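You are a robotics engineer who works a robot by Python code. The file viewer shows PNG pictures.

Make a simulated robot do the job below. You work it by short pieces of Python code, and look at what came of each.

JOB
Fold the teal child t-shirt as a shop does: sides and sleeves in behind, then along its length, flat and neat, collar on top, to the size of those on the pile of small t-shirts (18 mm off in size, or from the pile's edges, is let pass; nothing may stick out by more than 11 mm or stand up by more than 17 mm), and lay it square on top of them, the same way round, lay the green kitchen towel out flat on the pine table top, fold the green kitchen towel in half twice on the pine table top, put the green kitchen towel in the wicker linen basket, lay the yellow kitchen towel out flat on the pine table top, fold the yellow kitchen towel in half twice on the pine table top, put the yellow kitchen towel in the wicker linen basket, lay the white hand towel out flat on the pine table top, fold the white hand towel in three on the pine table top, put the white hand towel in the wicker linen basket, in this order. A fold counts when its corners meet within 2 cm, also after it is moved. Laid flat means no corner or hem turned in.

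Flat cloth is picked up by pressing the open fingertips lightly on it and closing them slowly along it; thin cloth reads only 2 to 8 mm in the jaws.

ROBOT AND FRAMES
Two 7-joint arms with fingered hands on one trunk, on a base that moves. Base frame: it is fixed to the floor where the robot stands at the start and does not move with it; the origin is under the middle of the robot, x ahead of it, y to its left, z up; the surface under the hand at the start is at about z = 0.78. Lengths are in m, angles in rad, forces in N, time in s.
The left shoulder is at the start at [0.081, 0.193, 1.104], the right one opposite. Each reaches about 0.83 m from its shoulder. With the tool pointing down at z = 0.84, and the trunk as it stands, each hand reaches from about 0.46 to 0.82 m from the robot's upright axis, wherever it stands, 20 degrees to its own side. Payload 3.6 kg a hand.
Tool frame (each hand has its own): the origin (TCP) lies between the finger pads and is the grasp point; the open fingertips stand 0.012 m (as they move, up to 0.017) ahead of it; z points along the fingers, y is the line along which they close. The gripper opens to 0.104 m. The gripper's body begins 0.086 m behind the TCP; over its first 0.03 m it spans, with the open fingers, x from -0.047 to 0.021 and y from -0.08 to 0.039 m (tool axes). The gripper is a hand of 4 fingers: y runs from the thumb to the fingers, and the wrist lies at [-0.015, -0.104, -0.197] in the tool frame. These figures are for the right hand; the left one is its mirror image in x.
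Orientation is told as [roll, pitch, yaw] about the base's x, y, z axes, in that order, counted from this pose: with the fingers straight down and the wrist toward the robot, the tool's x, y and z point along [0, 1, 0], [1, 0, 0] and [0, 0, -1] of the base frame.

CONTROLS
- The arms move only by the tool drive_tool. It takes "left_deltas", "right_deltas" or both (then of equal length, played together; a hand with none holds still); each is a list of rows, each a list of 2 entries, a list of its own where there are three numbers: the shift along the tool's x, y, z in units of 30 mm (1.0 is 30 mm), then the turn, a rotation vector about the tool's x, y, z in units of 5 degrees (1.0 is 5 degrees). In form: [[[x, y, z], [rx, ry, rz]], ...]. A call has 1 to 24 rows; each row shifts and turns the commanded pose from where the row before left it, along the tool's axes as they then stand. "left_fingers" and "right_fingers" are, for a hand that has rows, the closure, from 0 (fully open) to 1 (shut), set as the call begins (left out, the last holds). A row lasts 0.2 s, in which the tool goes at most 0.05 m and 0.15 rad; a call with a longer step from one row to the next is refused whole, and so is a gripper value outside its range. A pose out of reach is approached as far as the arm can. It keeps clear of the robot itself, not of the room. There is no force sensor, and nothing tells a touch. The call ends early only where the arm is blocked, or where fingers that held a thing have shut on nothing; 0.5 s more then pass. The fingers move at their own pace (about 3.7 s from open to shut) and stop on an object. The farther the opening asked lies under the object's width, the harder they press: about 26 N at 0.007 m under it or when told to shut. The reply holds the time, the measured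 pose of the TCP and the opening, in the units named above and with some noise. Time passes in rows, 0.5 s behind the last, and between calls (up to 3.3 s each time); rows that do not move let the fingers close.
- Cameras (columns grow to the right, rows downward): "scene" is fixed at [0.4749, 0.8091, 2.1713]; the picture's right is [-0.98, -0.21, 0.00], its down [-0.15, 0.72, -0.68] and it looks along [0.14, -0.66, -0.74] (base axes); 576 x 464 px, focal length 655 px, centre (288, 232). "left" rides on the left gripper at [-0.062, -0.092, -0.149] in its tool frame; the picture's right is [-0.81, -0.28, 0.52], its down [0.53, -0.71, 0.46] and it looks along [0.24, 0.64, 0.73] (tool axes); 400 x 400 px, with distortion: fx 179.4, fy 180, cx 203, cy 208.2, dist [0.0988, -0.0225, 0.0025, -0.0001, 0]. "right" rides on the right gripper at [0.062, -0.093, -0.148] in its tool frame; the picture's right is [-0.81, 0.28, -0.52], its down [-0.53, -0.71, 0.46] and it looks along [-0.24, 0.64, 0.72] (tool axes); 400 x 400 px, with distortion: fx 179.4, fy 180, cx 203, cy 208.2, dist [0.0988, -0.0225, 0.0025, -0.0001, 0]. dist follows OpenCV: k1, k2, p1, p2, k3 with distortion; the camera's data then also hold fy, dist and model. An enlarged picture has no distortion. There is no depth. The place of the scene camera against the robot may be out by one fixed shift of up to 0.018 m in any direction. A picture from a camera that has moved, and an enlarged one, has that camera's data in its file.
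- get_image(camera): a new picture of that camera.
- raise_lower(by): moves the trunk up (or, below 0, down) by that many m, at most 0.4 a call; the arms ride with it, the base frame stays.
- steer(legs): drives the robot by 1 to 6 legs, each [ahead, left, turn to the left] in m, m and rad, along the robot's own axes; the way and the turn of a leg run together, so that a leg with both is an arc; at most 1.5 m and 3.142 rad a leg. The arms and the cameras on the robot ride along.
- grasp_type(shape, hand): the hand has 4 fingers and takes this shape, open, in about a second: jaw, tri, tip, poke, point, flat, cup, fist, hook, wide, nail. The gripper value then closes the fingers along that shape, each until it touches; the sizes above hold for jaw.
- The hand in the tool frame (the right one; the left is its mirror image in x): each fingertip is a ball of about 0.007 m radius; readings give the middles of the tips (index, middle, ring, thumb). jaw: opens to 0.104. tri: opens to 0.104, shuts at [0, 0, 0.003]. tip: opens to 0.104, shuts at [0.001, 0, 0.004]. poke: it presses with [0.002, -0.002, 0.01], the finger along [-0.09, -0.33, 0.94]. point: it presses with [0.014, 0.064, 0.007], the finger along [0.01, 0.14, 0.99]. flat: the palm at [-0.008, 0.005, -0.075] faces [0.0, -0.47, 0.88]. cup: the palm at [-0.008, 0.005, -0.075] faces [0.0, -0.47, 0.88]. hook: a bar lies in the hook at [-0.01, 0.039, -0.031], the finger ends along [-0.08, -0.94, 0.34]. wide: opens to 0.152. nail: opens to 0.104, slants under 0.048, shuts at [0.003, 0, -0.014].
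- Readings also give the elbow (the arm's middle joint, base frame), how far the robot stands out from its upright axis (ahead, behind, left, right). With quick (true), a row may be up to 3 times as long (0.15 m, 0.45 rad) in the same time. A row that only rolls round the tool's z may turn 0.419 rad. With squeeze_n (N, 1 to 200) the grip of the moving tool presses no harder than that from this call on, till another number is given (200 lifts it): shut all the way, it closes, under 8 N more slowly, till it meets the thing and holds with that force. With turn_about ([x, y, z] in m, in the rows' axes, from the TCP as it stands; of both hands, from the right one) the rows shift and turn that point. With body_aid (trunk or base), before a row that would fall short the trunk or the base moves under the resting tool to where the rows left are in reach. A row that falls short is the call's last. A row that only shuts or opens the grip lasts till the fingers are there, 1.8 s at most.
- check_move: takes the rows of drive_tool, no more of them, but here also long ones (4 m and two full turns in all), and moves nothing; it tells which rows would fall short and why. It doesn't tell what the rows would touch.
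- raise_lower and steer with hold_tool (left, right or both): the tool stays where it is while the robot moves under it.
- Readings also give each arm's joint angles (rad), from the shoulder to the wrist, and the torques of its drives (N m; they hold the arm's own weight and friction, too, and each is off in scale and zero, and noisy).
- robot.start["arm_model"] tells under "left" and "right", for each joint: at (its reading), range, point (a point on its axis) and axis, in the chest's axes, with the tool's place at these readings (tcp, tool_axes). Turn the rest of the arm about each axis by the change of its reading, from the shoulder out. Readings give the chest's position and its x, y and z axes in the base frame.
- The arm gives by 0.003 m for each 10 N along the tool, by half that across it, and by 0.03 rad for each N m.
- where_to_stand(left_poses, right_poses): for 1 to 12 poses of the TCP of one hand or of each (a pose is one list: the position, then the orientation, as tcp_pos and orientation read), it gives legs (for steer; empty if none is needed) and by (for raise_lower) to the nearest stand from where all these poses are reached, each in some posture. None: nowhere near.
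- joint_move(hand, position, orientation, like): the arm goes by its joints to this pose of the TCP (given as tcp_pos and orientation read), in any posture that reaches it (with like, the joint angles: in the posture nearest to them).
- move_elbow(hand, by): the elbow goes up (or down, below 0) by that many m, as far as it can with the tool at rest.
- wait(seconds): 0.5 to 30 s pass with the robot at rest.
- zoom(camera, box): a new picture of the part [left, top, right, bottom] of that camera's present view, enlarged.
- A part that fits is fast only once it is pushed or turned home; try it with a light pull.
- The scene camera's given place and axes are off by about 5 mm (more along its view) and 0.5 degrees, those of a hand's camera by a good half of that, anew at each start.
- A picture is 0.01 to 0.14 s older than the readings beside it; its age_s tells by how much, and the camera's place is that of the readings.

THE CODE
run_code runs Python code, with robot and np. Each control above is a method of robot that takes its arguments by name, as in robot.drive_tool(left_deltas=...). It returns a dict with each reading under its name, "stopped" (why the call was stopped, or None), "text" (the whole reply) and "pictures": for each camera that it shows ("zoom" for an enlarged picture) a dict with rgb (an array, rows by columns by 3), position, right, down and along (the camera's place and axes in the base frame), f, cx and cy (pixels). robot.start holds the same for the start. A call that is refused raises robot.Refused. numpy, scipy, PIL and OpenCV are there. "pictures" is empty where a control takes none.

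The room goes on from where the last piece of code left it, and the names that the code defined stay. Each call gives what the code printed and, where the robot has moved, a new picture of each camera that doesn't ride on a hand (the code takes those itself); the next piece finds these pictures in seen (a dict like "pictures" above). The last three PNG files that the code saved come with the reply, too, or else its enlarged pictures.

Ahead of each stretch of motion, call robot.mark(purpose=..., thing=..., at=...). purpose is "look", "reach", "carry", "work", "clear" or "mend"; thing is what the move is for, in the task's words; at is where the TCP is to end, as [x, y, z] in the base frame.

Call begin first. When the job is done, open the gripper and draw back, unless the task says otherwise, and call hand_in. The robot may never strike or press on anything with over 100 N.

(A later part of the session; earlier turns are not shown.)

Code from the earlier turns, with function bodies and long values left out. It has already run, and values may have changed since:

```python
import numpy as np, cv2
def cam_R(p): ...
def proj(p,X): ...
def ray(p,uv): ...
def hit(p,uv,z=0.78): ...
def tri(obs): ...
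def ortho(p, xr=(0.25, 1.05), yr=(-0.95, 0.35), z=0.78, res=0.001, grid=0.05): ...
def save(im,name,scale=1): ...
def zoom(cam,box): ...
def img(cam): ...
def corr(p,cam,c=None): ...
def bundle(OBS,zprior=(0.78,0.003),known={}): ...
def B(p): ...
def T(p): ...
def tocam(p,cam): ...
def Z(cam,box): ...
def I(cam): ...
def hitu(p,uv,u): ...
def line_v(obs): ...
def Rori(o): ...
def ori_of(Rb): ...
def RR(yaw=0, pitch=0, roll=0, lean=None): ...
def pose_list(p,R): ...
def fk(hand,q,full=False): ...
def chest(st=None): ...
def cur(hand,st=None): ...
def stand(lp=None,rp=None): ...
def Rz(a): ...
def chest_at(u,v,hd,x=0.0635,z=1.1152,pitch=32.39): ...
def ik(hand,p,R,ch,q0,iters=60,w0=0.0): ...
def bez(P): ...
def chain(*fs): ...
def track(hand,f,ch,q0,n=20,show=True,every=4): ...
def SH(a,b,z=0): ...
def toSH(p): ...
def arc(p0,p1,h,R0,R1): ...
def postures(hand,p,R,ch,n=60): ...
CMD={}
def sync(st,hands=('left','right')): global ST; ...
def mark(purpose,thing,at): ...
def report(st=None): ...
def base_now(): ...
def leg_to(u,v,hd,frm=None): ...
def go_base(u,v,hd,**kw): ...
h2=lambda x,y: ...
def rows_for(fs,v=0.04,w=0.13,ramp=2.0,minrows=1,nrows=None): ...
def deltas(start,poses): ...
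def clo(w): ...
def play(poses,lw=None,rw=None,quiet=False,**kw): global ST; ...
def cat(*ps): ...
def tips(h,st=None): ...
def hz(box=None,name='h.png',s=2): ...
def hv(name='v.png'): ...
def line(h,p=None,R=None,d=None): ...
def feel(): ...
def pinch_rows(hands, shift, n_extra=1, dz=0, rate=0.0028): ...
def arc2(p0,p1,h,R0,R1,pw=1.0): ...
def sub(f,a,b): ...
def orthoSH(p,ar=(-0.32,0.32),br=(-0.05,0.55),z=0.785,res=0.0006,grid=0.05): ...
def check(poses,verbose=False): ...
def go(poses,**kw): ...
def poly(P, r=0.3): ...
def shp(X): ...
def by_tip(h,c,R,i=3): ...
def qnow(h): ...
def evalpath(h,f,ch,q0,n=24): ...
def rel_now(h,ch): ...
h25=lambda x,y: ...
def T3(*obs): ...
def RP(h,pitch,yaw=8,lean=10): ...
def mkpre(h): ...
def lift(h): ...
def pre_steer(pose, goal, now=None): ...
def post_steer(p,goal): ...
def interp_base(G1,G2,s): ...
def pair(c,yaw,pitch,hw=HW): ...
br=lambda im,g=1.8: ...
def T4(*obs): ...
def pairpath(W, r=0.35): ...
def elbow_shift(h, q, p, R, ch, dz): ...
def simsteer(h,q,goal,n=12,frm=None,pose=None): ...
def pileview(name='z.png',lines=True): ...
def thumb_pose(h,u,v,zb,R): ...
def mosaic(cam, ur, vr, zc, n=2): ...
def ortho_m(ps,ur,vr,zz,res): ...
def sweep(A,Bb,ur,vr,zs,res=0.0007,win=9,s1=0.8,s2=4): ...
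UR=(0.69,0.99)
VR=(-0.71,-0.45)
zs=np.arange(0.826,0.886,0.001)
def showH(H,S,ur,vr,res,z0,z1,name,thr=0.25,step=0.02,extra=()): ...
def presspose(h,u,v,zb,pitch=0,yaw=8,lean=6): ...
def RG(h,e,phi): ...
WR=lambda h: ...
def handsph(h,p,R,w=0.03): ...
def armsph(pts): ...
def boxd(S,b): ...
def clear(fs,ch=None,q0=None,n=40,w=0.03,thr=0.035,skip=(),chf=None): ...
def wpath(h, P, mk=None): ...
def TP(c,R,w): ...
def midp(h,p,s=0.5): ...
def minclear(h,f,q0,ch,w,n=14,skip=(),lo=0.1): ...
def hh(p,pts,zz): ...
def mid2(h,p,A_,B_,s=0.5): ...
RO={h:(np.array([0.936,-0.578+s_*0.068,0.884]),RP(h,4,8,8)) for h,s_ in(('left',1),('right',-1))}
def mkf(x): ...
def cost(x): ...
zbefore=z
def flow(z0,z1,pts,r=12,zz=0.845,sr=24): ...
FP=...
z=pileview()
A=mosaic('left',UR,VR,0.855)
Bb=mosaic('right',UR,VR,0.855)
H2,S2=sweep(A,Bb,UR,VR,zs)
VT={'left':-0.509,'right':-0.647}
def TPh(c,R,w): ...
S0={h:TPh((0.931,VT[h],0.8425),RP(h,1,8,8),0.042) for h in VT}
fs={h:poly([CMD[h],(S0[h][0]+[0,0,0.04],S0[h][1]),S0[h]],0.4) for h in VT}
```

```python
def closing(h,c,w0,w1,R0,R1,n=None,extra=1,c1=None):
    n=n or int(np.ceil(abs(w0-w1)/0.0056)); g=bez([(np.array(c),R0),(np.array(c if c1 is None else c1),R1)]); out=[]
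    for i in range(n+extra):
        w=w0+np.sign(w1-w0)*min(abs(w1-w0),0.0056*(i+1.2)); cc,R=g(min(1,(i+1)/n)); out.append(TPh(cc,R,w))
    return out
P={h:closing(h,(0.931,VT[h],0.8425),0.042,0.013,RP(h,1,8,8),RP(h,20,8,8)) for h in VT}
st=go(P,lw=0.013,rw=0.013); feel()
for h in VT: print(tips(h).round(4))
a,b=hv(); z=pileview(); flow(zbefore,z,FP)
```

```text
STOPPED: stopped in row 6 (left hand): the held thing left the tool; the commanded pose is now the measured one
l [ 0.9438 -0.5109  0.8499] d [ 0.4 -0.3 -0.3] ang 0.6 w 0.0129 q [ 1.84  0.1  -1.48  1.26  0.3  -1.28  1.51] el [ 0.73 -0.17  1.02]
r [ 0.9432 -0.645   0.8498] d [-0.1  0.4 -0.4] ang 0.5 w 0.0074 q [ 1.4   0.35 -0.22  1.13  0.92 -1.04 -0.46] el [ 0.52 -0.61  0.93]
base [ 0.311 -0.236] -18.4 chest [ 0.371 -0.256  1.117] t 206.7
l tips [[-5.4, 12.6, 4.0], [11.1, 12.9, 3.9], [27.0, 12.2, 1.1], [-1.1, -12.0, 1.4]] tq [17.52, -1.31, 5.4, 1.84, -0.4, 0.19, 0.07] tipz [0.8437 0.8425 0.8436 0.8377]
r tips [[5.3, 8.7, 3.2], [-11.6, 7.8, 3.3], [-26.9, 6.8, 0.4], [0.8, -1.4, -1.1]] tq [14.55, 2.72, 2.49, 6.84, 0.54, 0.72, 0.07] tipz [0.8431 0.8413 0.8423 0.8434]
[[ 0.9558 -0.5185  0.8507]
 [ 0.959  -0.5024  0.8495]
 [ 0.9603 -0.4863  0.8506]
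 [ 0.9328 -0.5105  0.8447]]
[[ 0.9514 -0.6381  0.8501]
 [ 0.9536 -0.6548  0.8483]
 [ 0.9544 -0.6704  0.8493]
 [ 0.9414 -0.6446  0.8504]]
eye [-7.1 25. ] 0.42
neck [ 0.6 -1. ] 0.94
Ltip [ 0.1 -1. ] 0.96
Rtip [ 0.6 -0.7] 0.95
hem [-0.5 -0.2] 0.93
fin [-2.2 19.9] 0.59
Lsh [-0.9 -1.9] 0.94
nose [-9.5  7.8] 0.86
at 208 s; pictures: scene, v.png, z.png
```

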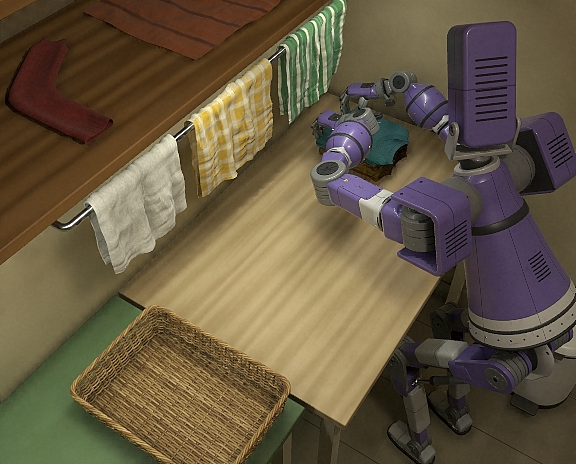

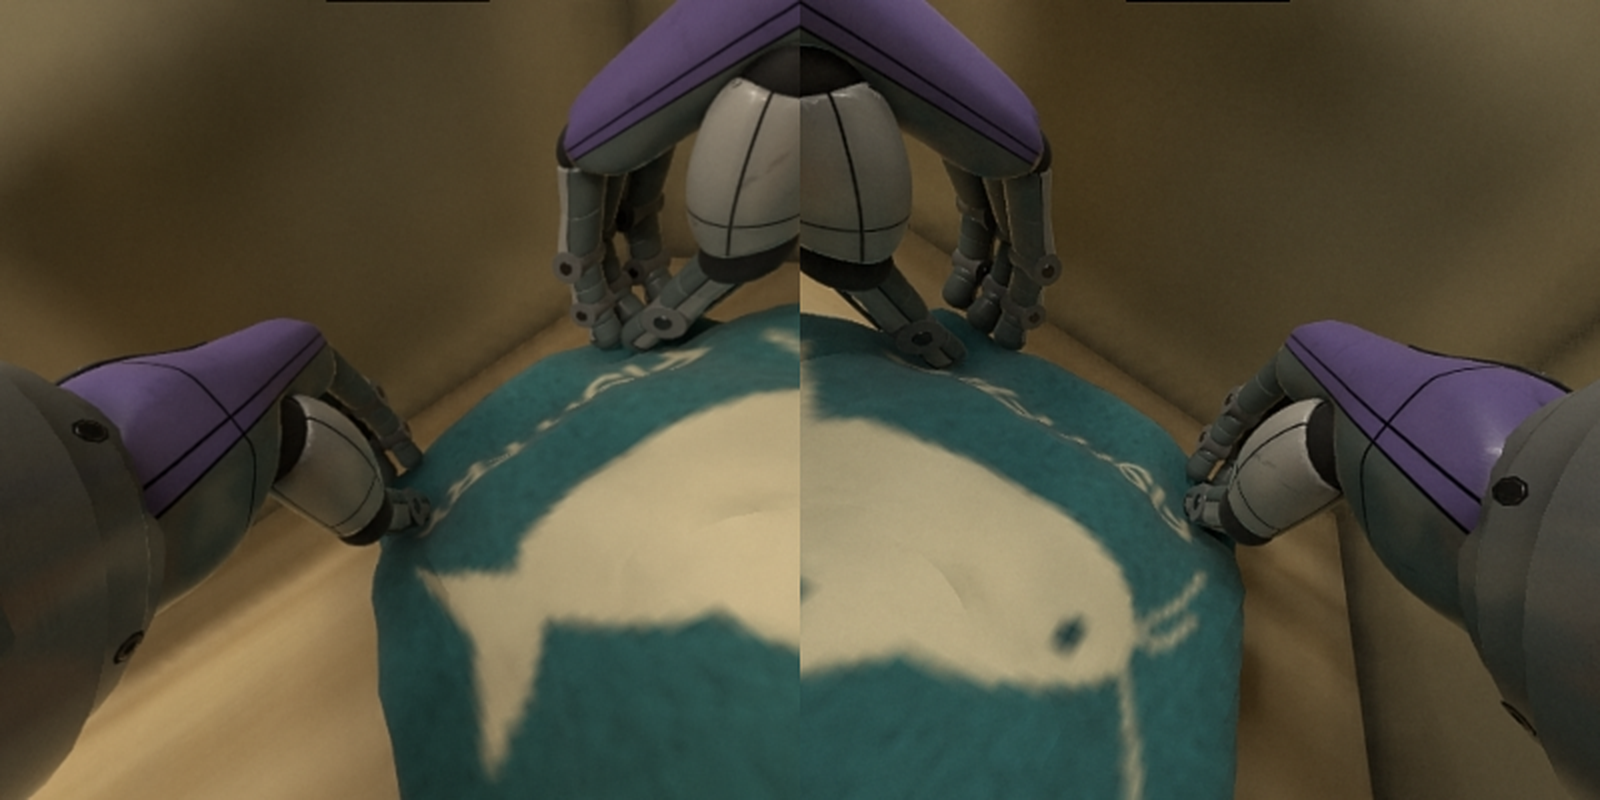

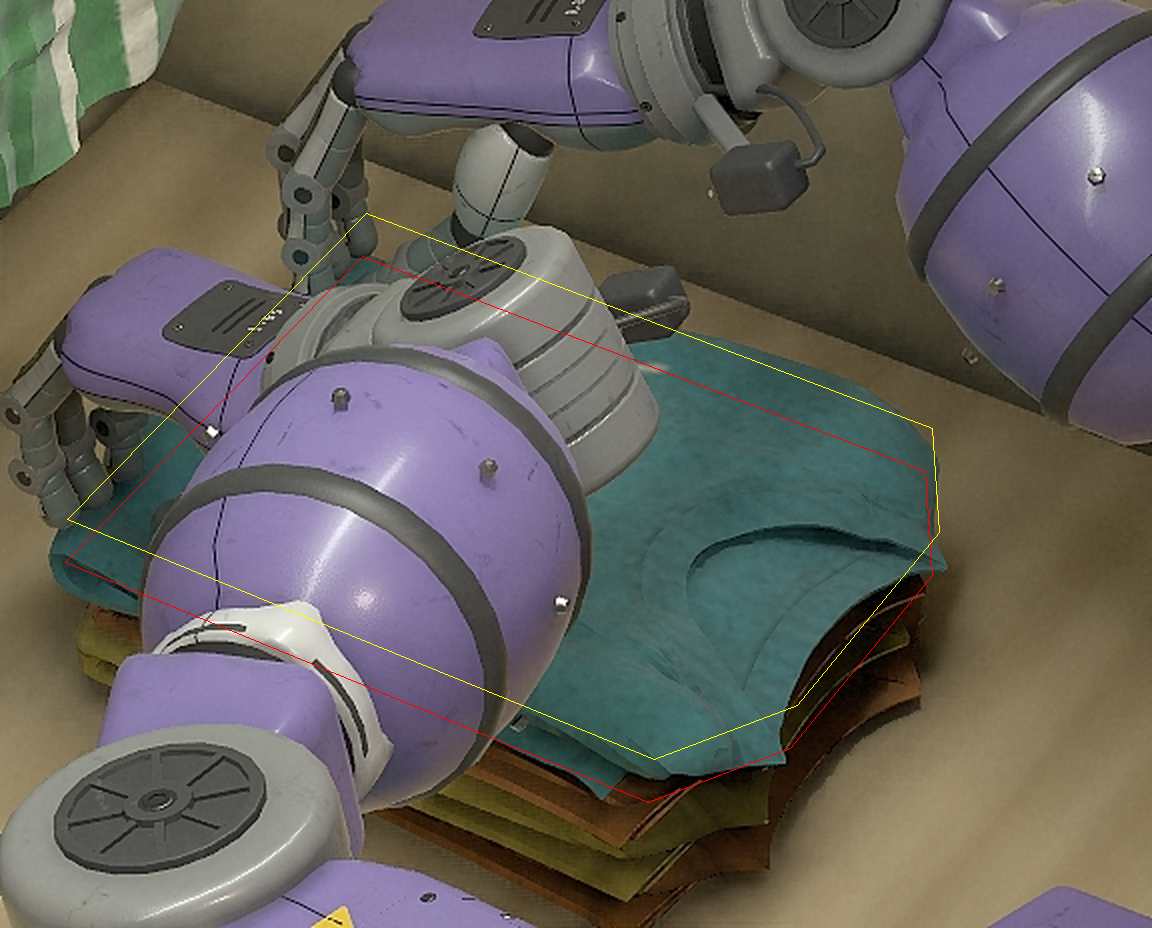

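```python
S1={h:TPh((0.925,VT[h],0.888),RP(h,10,8,8),0.046) for h in VT}
fs={h:poly([CMD[h],(CMD[h][0]+[0,0,0.035],CMD[h][1]),S1[h]],0.4) for h in VT}
P=rows_for(fs,v=0.012,w=0.06); k=3
st=go({h:P[h][:k] for h in P},quiet=True)
st=go({h:P[h][k:]+[P[h][-1]]*2 for h in P},lw=0.046,rw=0.046)
a,b=hv(); z=pileview(); flow(zbefore,z,FP)
```

```text
l [ 0.954  -0.5131  0.8961] d [-0.6 -0.2 -0.1] ang 0.1 w 0.0449 q [ 1.92  0.06 -1.34  1.14  0.55 -1.3   1.31] el [ 0.74 -0.18  1.05]
r [ 0.955  -0.6433  0.8965] d [ 0.4 -0.2  0.3] ang 0.3 w 0.0441 q [ 1.64  0.31 -0.3   0.94  0.85 -1.23 -0.37] el [ 0.56 -0.61  0.99]
base [ 0.311 -0.236] -18.4 chest [ 0.371 -0.256  1.117] t 210.3
eye [1.1 0.2] 0.61
neck [ 1.2 -1.5] 0.94
Ltip [ 0.7 -1.1] 0.93
Rtip [ 1.1 -1. ] 0.95
hem [ 0.1 -0.4] 0.95
fin [ 2.  -0.4] 1.0
Lsh [-0.3 -2. ] 0.93
nose [-3.5  4.9] 0.91
at 210 s; pictures: scene, v.png, z.png
```

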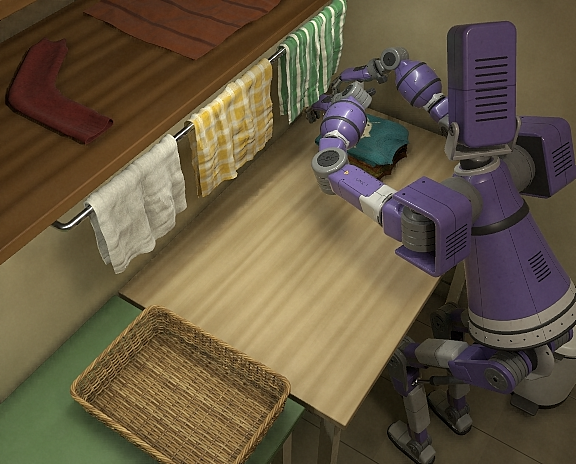

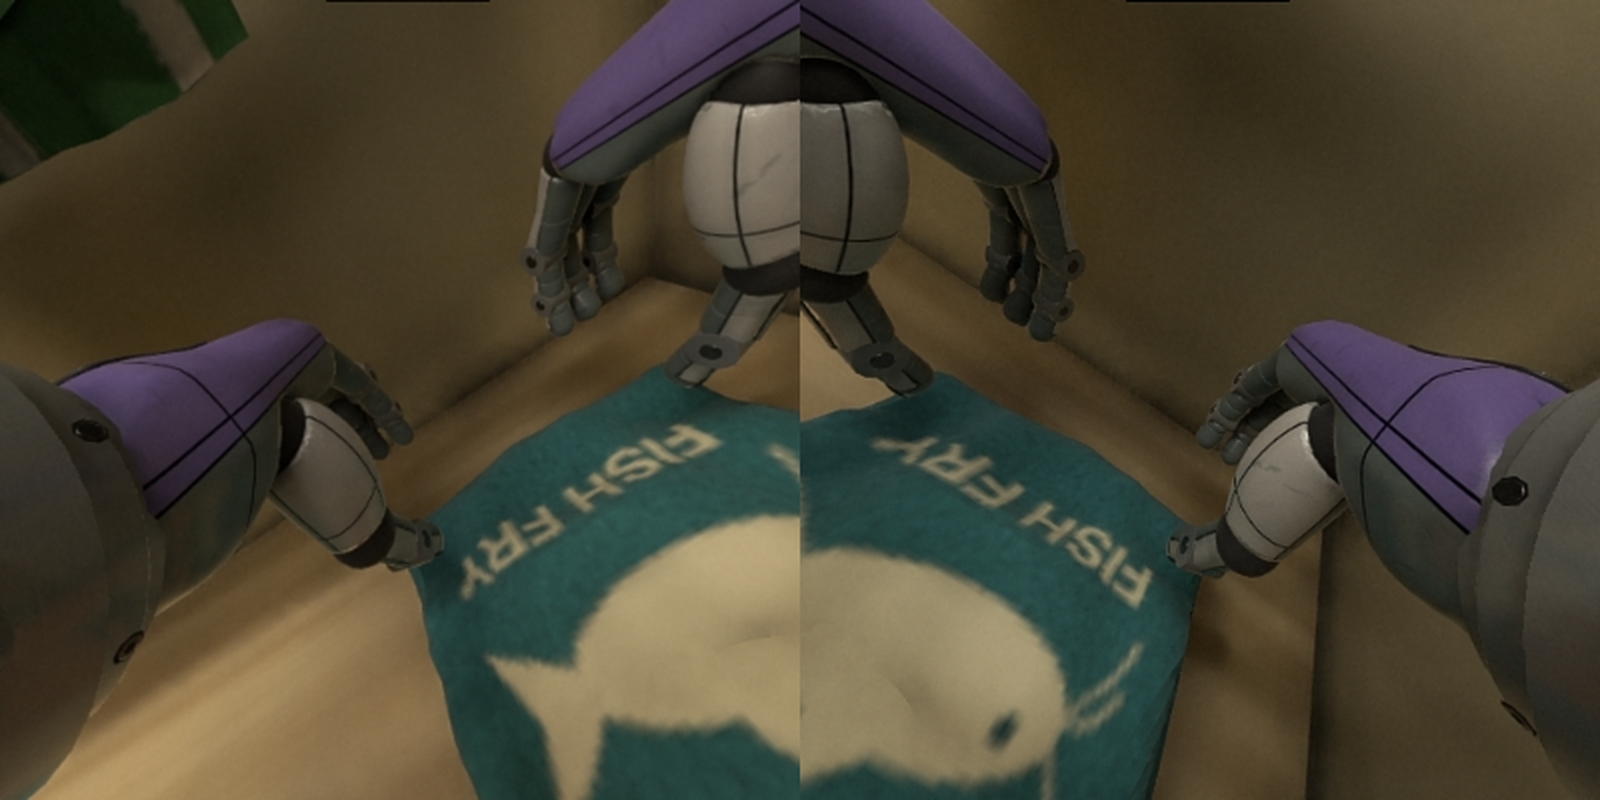

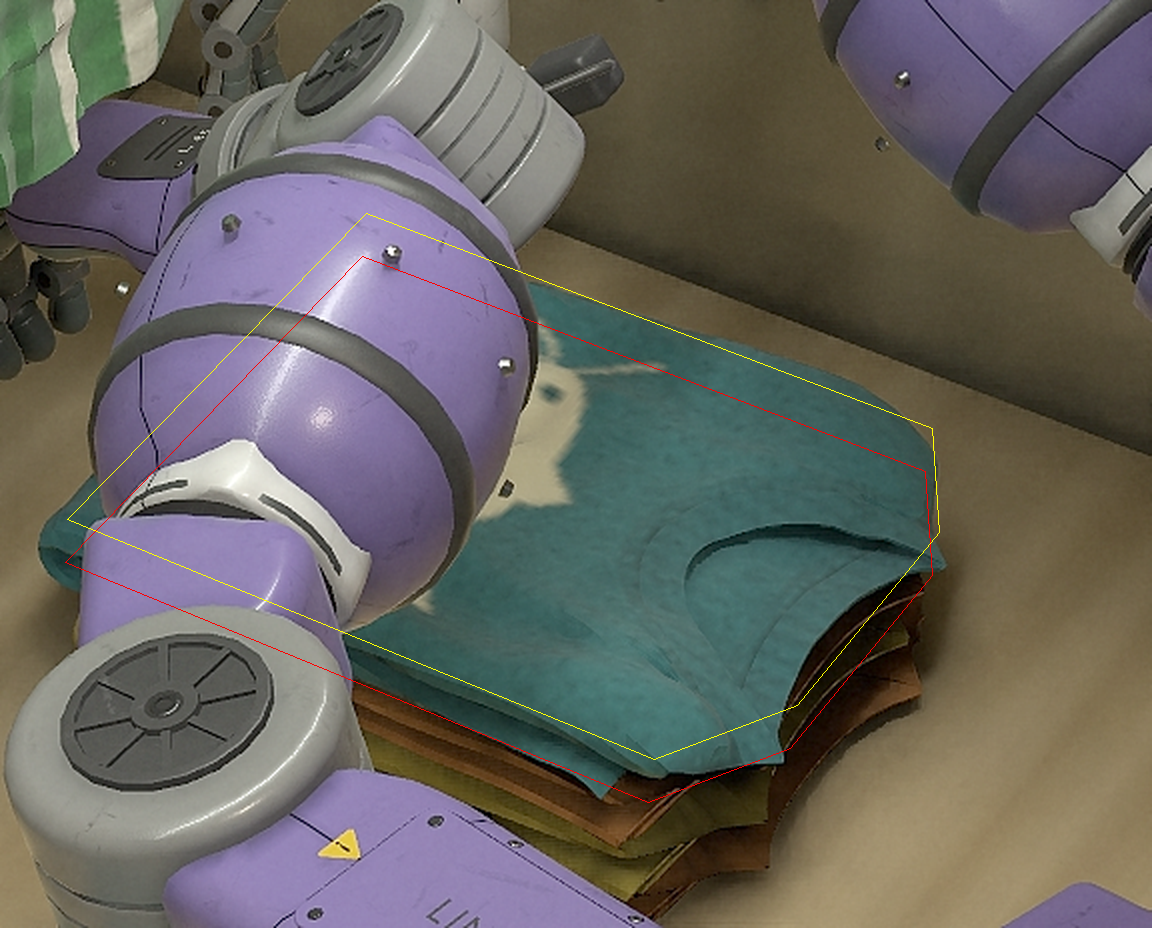

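```python
ur=(0.90,0.995); vr=(-0.66,-0.50)
A=mosaic('left',ur,vr,0.85); Bb=mosaic('right',ur,vr,0.85)
zz_=np.arange(0.825,0.872,0.0007)
H3,S3=sweep(A,Bb,ur,vr,zz_,res=0.0004,win=7,s1=1.2,s2=6)
showH(H3,S3,ur,vr,0.0004,0.835,0.87,'H.png',step=0.01,extra=[br(ortho_m(Bb,ur,vr,0.85,0.0004)[0].astype(np.uint8),1.5)])
print(a['position'],b['position'])
def silh(ps,vv,zz):
    im,m=ortho_m(ps,(0.94,1.0),(vv-0.002,vv+0.002),zz,0.0002); t=(im[...,2]-im[...,0]).mean(1); i=np.argmax(t>0); return 1.0-i*0.0002
for vv in (-0.53,-0.55,-0.57,-0.59,-0.61,-0.63): print(vv,[round(silh(X,vv,0.85),4) for X in (A,Bb)])
```

```text
[ 0.83032833 -0.54072774  1.03343947] [ 0.83340961 -0.61105249  1.03498662]
-0.53 [np.float64(0.9658), np.float64(0.965)]
-0.55 [np.float64(0.9684), np.float64(0.968)]
-0.57 [np.float64(0.9728), np.float64(0.9722)]
-0.59 [np.float64(0.9716), np.float64(0.9708)]
-0.61 [np.float64(0.9712), np.float64(0.9704)]
-0.63 [np.float64(0.967), np.float64(0.9668)]
at 210 s; pictures: H.png
```

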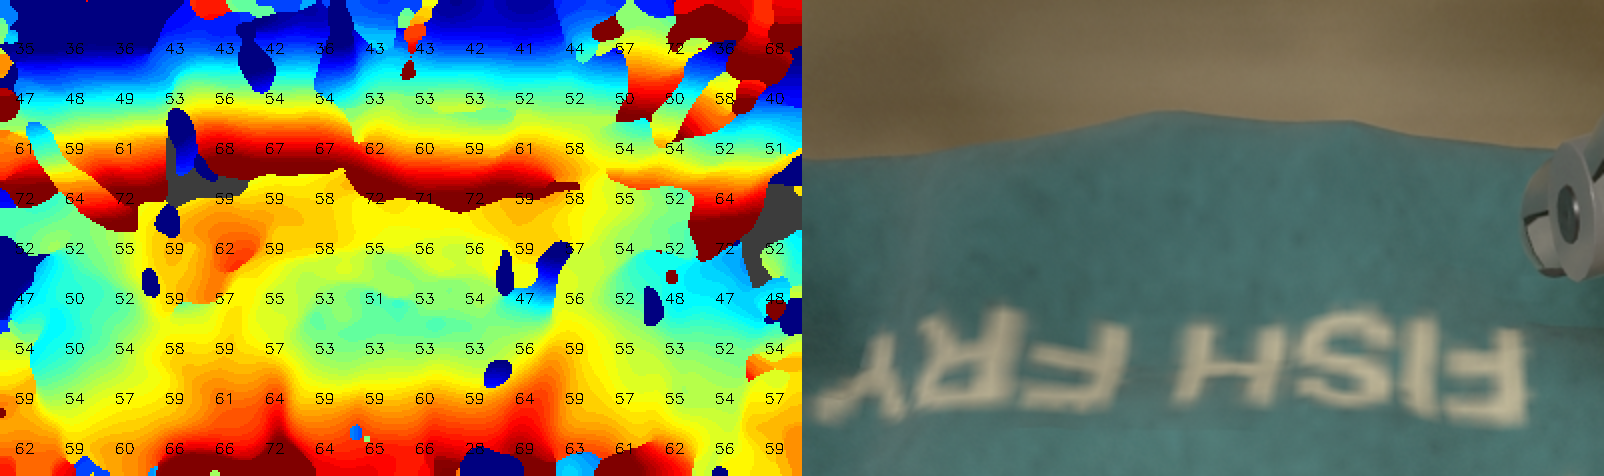

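```python
Rs={h:RP(h,-1,8,9) for h in VT}
S0={h:TPh((0.928,VT[h],0.838),Rs[h],0.046) for h in VT}
fs={h:poly([CMD[h],(S0[h][0]+[0,0,0.02],S0[h][1]),S0[h]],0.4) for h in VT}
q1=clear(fs,w=0.046,thr=0.03,skip=('pile',))
st=go(rows_for(fs,v=0.016,w=0.06),quiet=True)
P={h:closing(h,(0.928,VT[h],0.838),0.046,0.020,Rs[h],Rs[h],extra=0) for h in VT}
st=go(P,lw=0.020,rw=0.020); feel()
for h in VT: print(tips(h).round(4))
a,b=hv(); z=pileview()
```

```text
left err 0.0 margin 0.4 (1.0, 2) q [ 1.87 -0.   -1.28  0.9   0.69 -1.19  1.16] el [ 0.73 -0.2   1.03] | green 0.003@0.65#13
right err 0.0 margin 0.03 (1.0, 4) q [ 1.87  0.19 -0.35  0.33  0.85 -1.14 -0.56] el [ 0.6  -0.58  1.05] | 
  arms apart 0.019@0.00 #12 #12
l [ 0.9461 -0.5111  0.8408] d [ 0.4 -0.1  0.1] ang 0.1 w 0.016 q [ 1.86  0.03 -1.3   0.99  0.69 -1.23  1.22] el [ 0.73 -0.19  1.03]
r [ 0.946  -0.6454  0.8405] d [ 0.2 -0.4 -0.2] ang 0.3 w 0.0168 q [ 1.74  0.25 -0.35  0.6   0.83 -1.23 -0.46] el [ 0.58 -0.6   1.01]
base [ 0.311 -0.236] -18.4 chest [ 0.371 -0.256  1.116] t 213.5
l tips [[-5.9, 11.8, 3.6], [10.5, 12.5, 3.8], [27.5, 10.2, 1.8], [-1.4, -6.6, 0.4]] tq [18.27, -0.87, 4.5, 2.21, -0.1, 0.29, 0.04] tipz [0.831  0.8282 0.8275 0.8337]
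r tips [[5.2, 12.5, 2.9], [-11.2, 13.5, 3.0], [-27.3, 11.7, 0.2], [1.4, -7.3, -0.5]] tq [16.46, 1.12, 1.72, 6.66, 0.36, 0.49, 0.04] tipz [0.8312 0.8286 0.8289 0.8343]
[[ 0.9568 -0.5191  0.838 ]
 [ 0.9598 -0.5031  0.8352]
 [ 0.9599 -0.4859  0.8345]
 [ 0.9394 -0.5116  0.8407]]
[[ 0.9575 -0.6382  0.8382]
 [ 0.9607 -0.654   0.8356]
 [ 0.9612 -0.6705  0.8359]
 [ 0.9386 -0.6452  0.8413]]
at 214 s; pictures: scene, v.png, z.png
```

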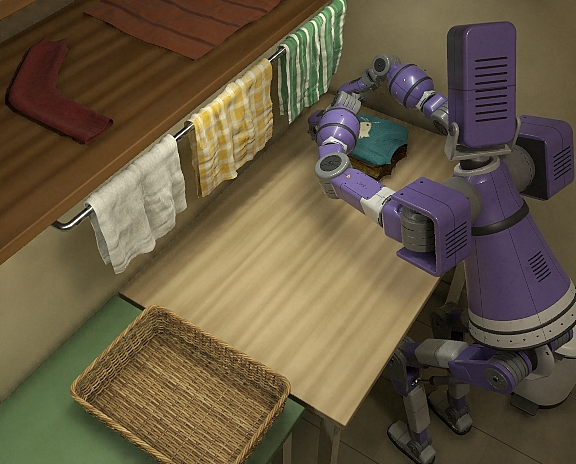

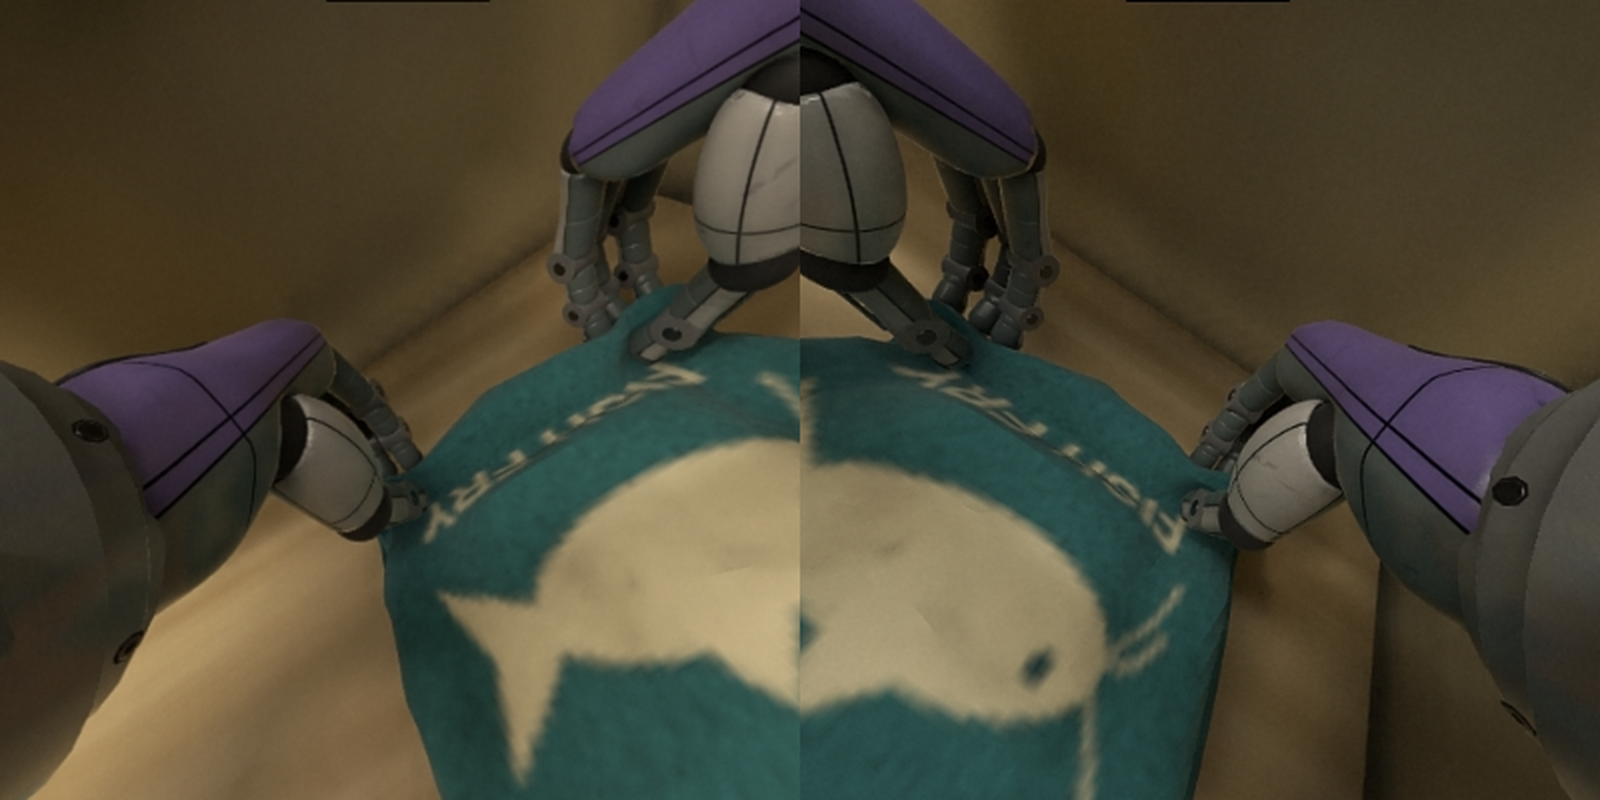

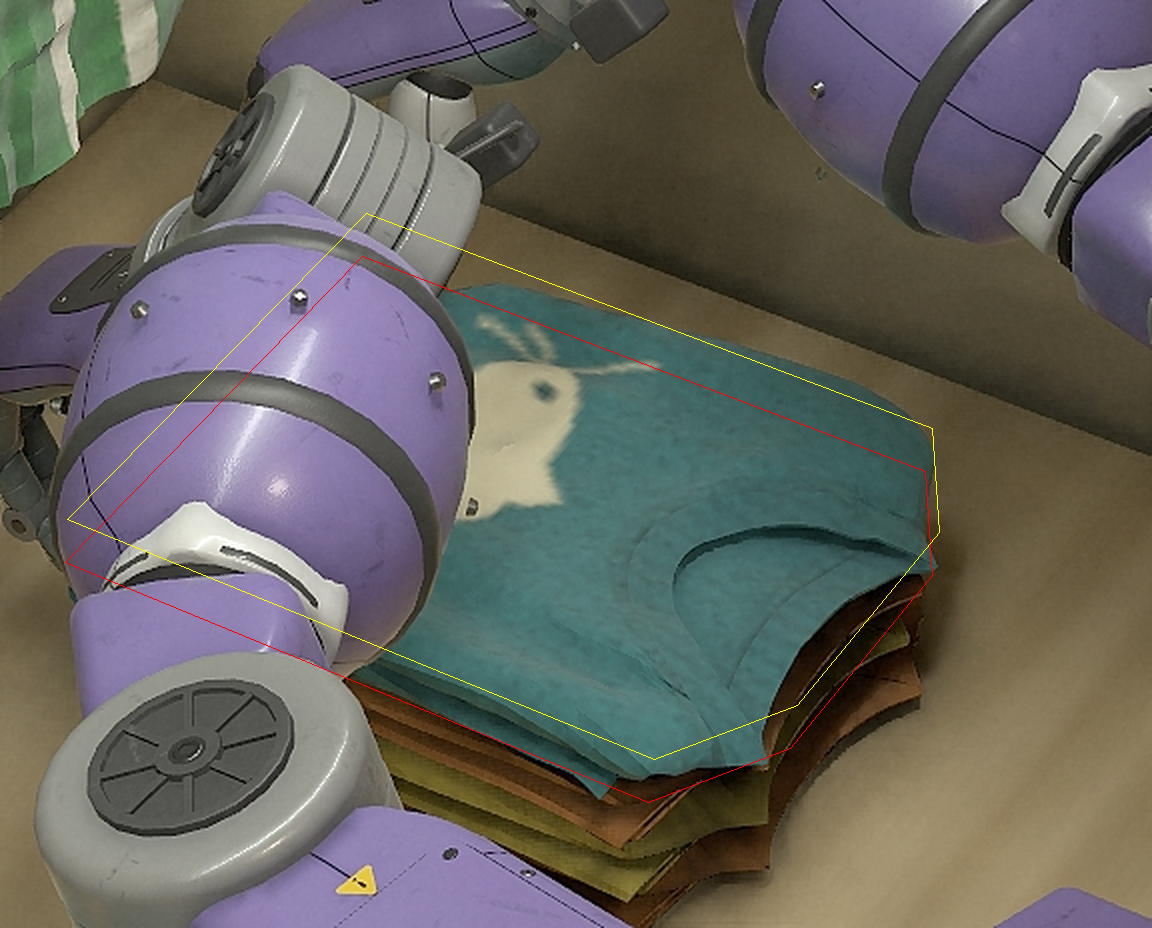

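```python
flow(zbefore,z,FP); za,zb_=hz([230,90,400,230],s=2)
```

```text
eye [6.  0.5] 0.84
neck [4.1 1.6] 0.94
Ltip [4.8 2.2] 0.89
Rtip [3.2 1.4] 0.91
hem [0.3 0. ] 0.8
fin [4.4 1.1] 0.99
Lsh [5.5 1.5] 0.93
nose [12.6 -3.6] 0.45
at 214 s; pictures: h.png
```

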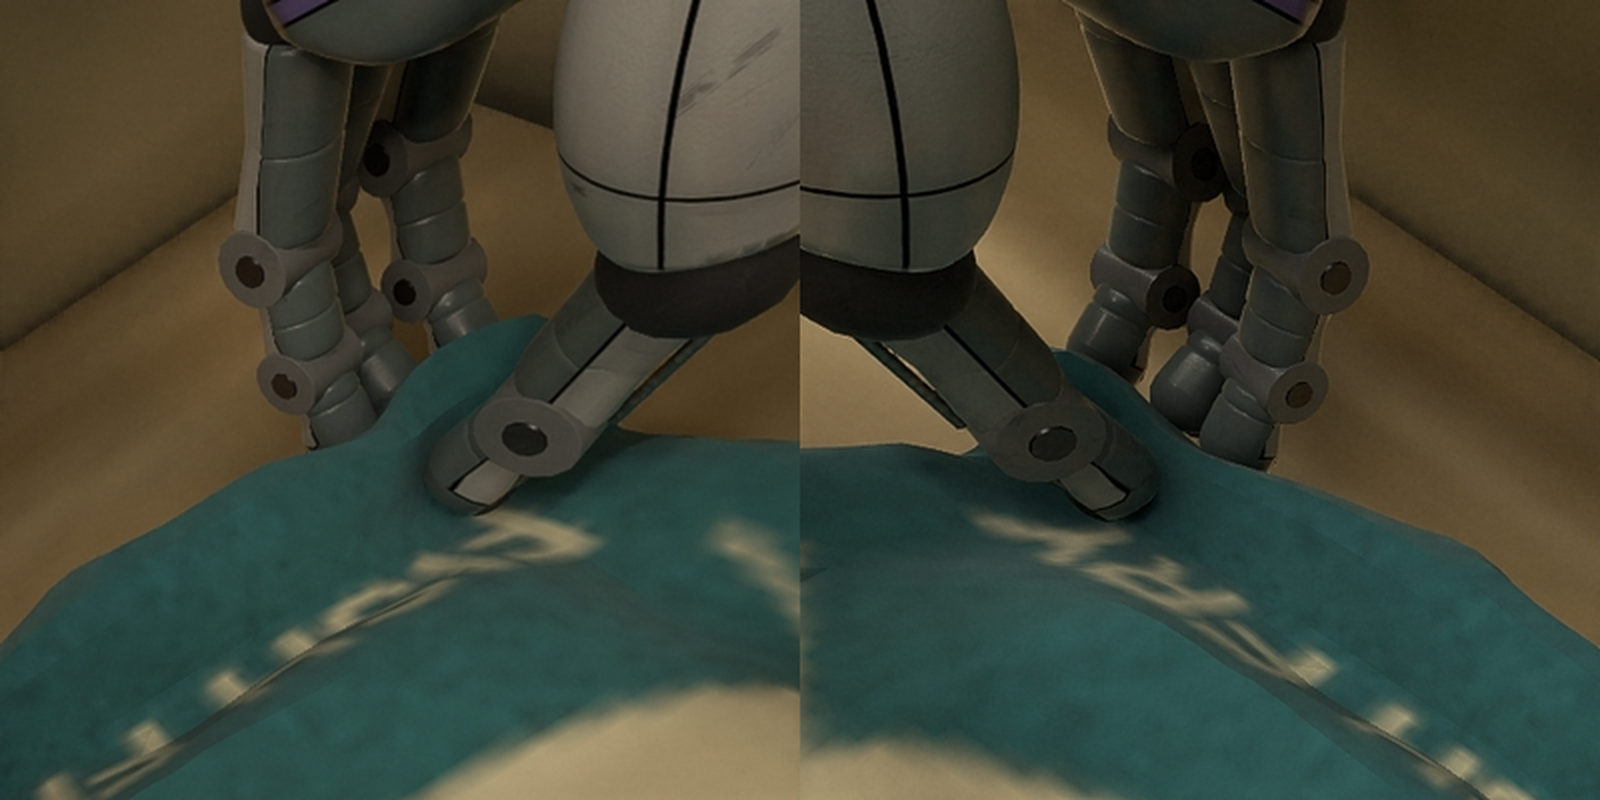

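```python
fs={h:bez([CMD[h],(CMD[h][0]+[0.002,0,0.007],RP(h,2,8,9)),(CMD[h][0]+[0.008,0,0.009],RP(h,4,8,9))]) for h in VT}
st=go(rows_for(fs,v=0.004,w=0.04,ramp=1)); feel()
z=pileview(); flow(zbefore,z,FP); za,zb_=hz([230,90,400,230],s=2)
```

```text
l [ 0.9543 -0.5109  0.8502] d [0.6 0.1 0.5] ang 0.2 w 0.0125 q [ 1.87  0.05 -1.32  1.04  0.61 -1.22  1.26] el [ 0.73 -0.18  1.03]
r [ 0.9537 -0.645   0.8492] d [-0.   0.  -0.5] ang 0.2 w 0.0117 q [ 1.69  0.26 -0.32  0.7   0.85 -1.2  -0.46] el [ 0.58 -0.6   1.  ]
base [ 0.311 -0.236] -18.4 chest [ 0.371 -0.256  1.116] t 215.6
l tips [[-6.6, 11.8, 4.2], [11.0, 13.2, 3.5], [26.9, 8.4, 0.5], [-0.3, -13.0, 2.5]] tq [18.51, -0.77, 4.62, 2.65, -0.38, 0.42, 0.12] tipz [0.8408 0.8391 0.8394 0.8399]
r tips [[6.0, 11.0, 4.3], [-10.3, 13.6, 2.7], [-28.6, 8.3, 1.0], [0.7, -13.1, 3.1]] tq [16.48, 0.77, 1.76, 7.18, 0.45, 0.59, 0.08] tipz [0.8396 0.8389 0.8375 0.8384]
eye [7.5 1.5] 0.81
neck [5.9 1.3] 0.95
Ltip [6.3 1.4] 0.86
Rtip [4.9 0.3] 0.91
hem [ 1.9 -0.6] 0.78
fin [6.1 1.4] 0.99
Lsh [6.9 0.7] 0.91
nose [-8.4  7.6] 0.59
at 216 s; pictures: scene, z.png, h.png
```

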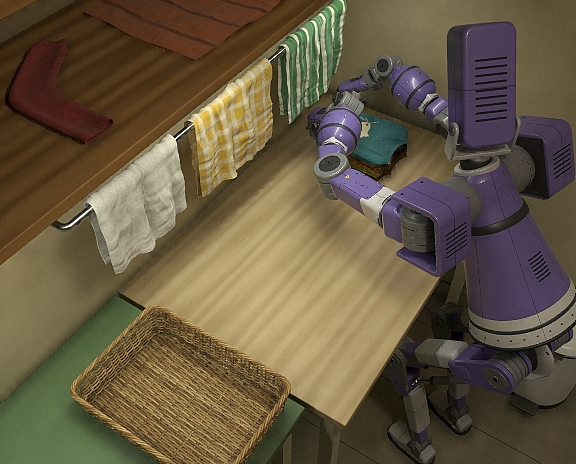

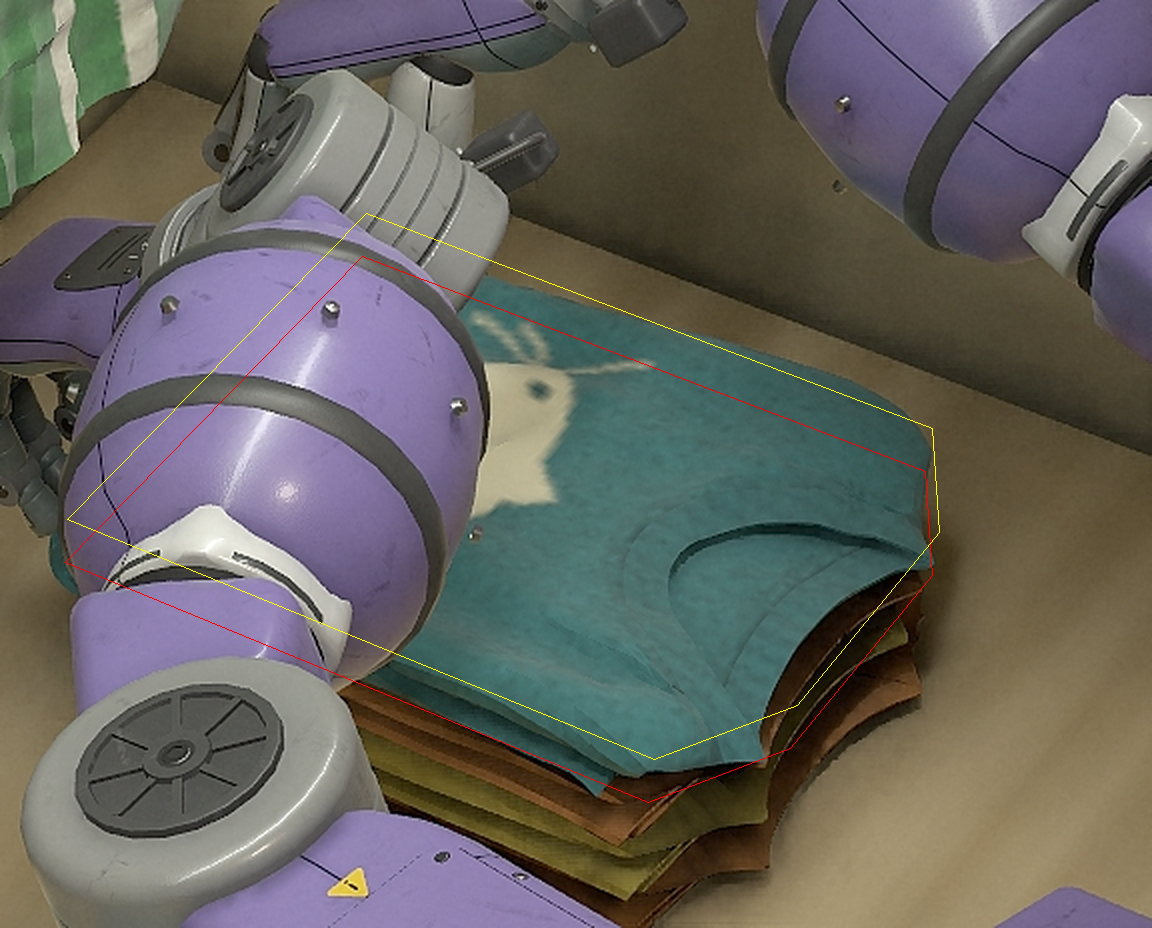

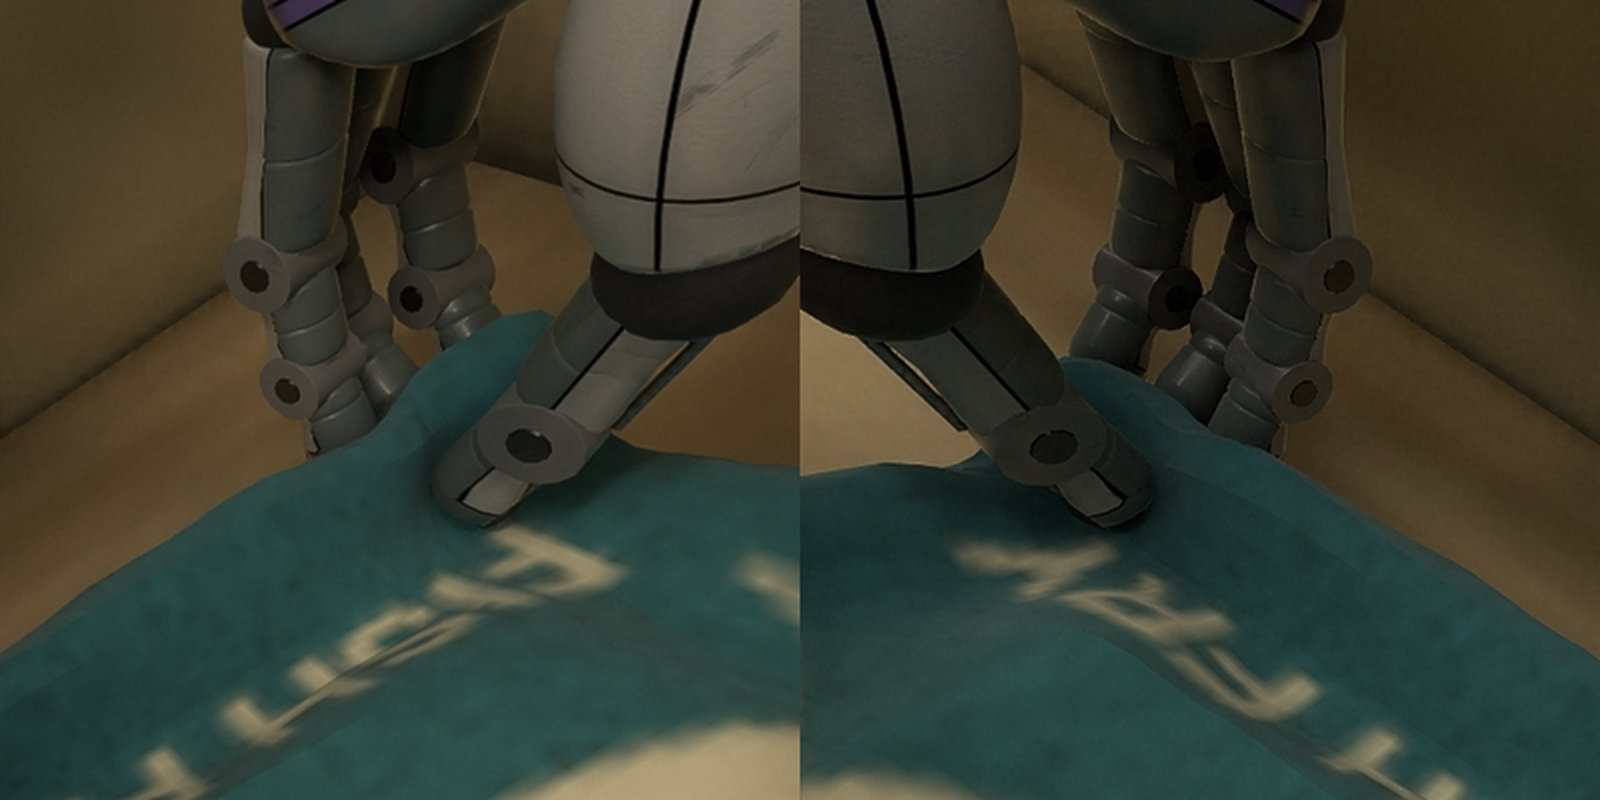

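```python
P={h:[(CMD[h][0]+[0.0005*i,0,0.001*i],CMD[h][1]) for i in range(1,4)] for h in VT}
st=go(P,lw=0.0,rw=0.0,quiet=True)
fs={h:line(h,d=(0.006,0,0.016),R=RP(h,4,8,9)) for h in VT}
st=go(rows_for(fs,v=0.005,ramp=1)); feel()
z=pileview(); flow(zbefore,z,dict(FP,pile=(622,838))); za,zb_=hz([230,90,400,230],s=2)
```

```text
l [ 0.962  -0.5114  0.869 ] d [ 0.8 -0.4  0.3] ang 0.2 w 0.0027 q [ 1.9   0.04 -1.3   1.01  0.63 -1.23  1.22] el [ 0.73 -0.19  1.04]
r [ 0.962  -0.6446  0.8693] d [0.7 0.3 0.6] ang 0.3 w 0.0008 q [ 1.76  0.25 -0.32  0.62  0.85 -1.21 -0.47] el [ 0.59 -0.6   1.02]
base [ 0.311 -0.236] -18.4 chest [ 0.371 -0.256  1.116] t 218.8
l tips [[-4.3, 9.8, 4.0], [10.3, 7.6, 3.2], [26.5, 3.2, 1.8], [-1.2, -5.3, 0.8]] tq [19.05, -1.41, 4.72, 1.99, -0.26, 0.42, 0.06] tipz [0.8593 0.8579 0.8566 0.861 ]
r tips [[5.8, 7.5, 3.3], [-11.4, 7.7, 3.4], [-26.8, 2.9, 0.9], [0.7, -7.9, 2.7]] tq [16.65, 0.53, 1.76, 7.11, 0.45, 0.64, 0.08] tipz [0.8604 0.8578 0.8576 0.8592]
eye [18.1 -0.7] 0.87
neck [14.6 -1.3] 0.94
Ltip [14.4 -4.3] 0.71
Rtip [14.2 -4.4] 0.91
hem [ 8.3 -3.6] 0.83
fin [15.3 -0.2] 0.99
Lsh [ -3.7 -22.1] 0.9
nose [ 5.1 -9.5] 0.7
pile [ 2.4 -1.4] 0.73
at 219 s; pictures: scene, z.png, h.png
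```

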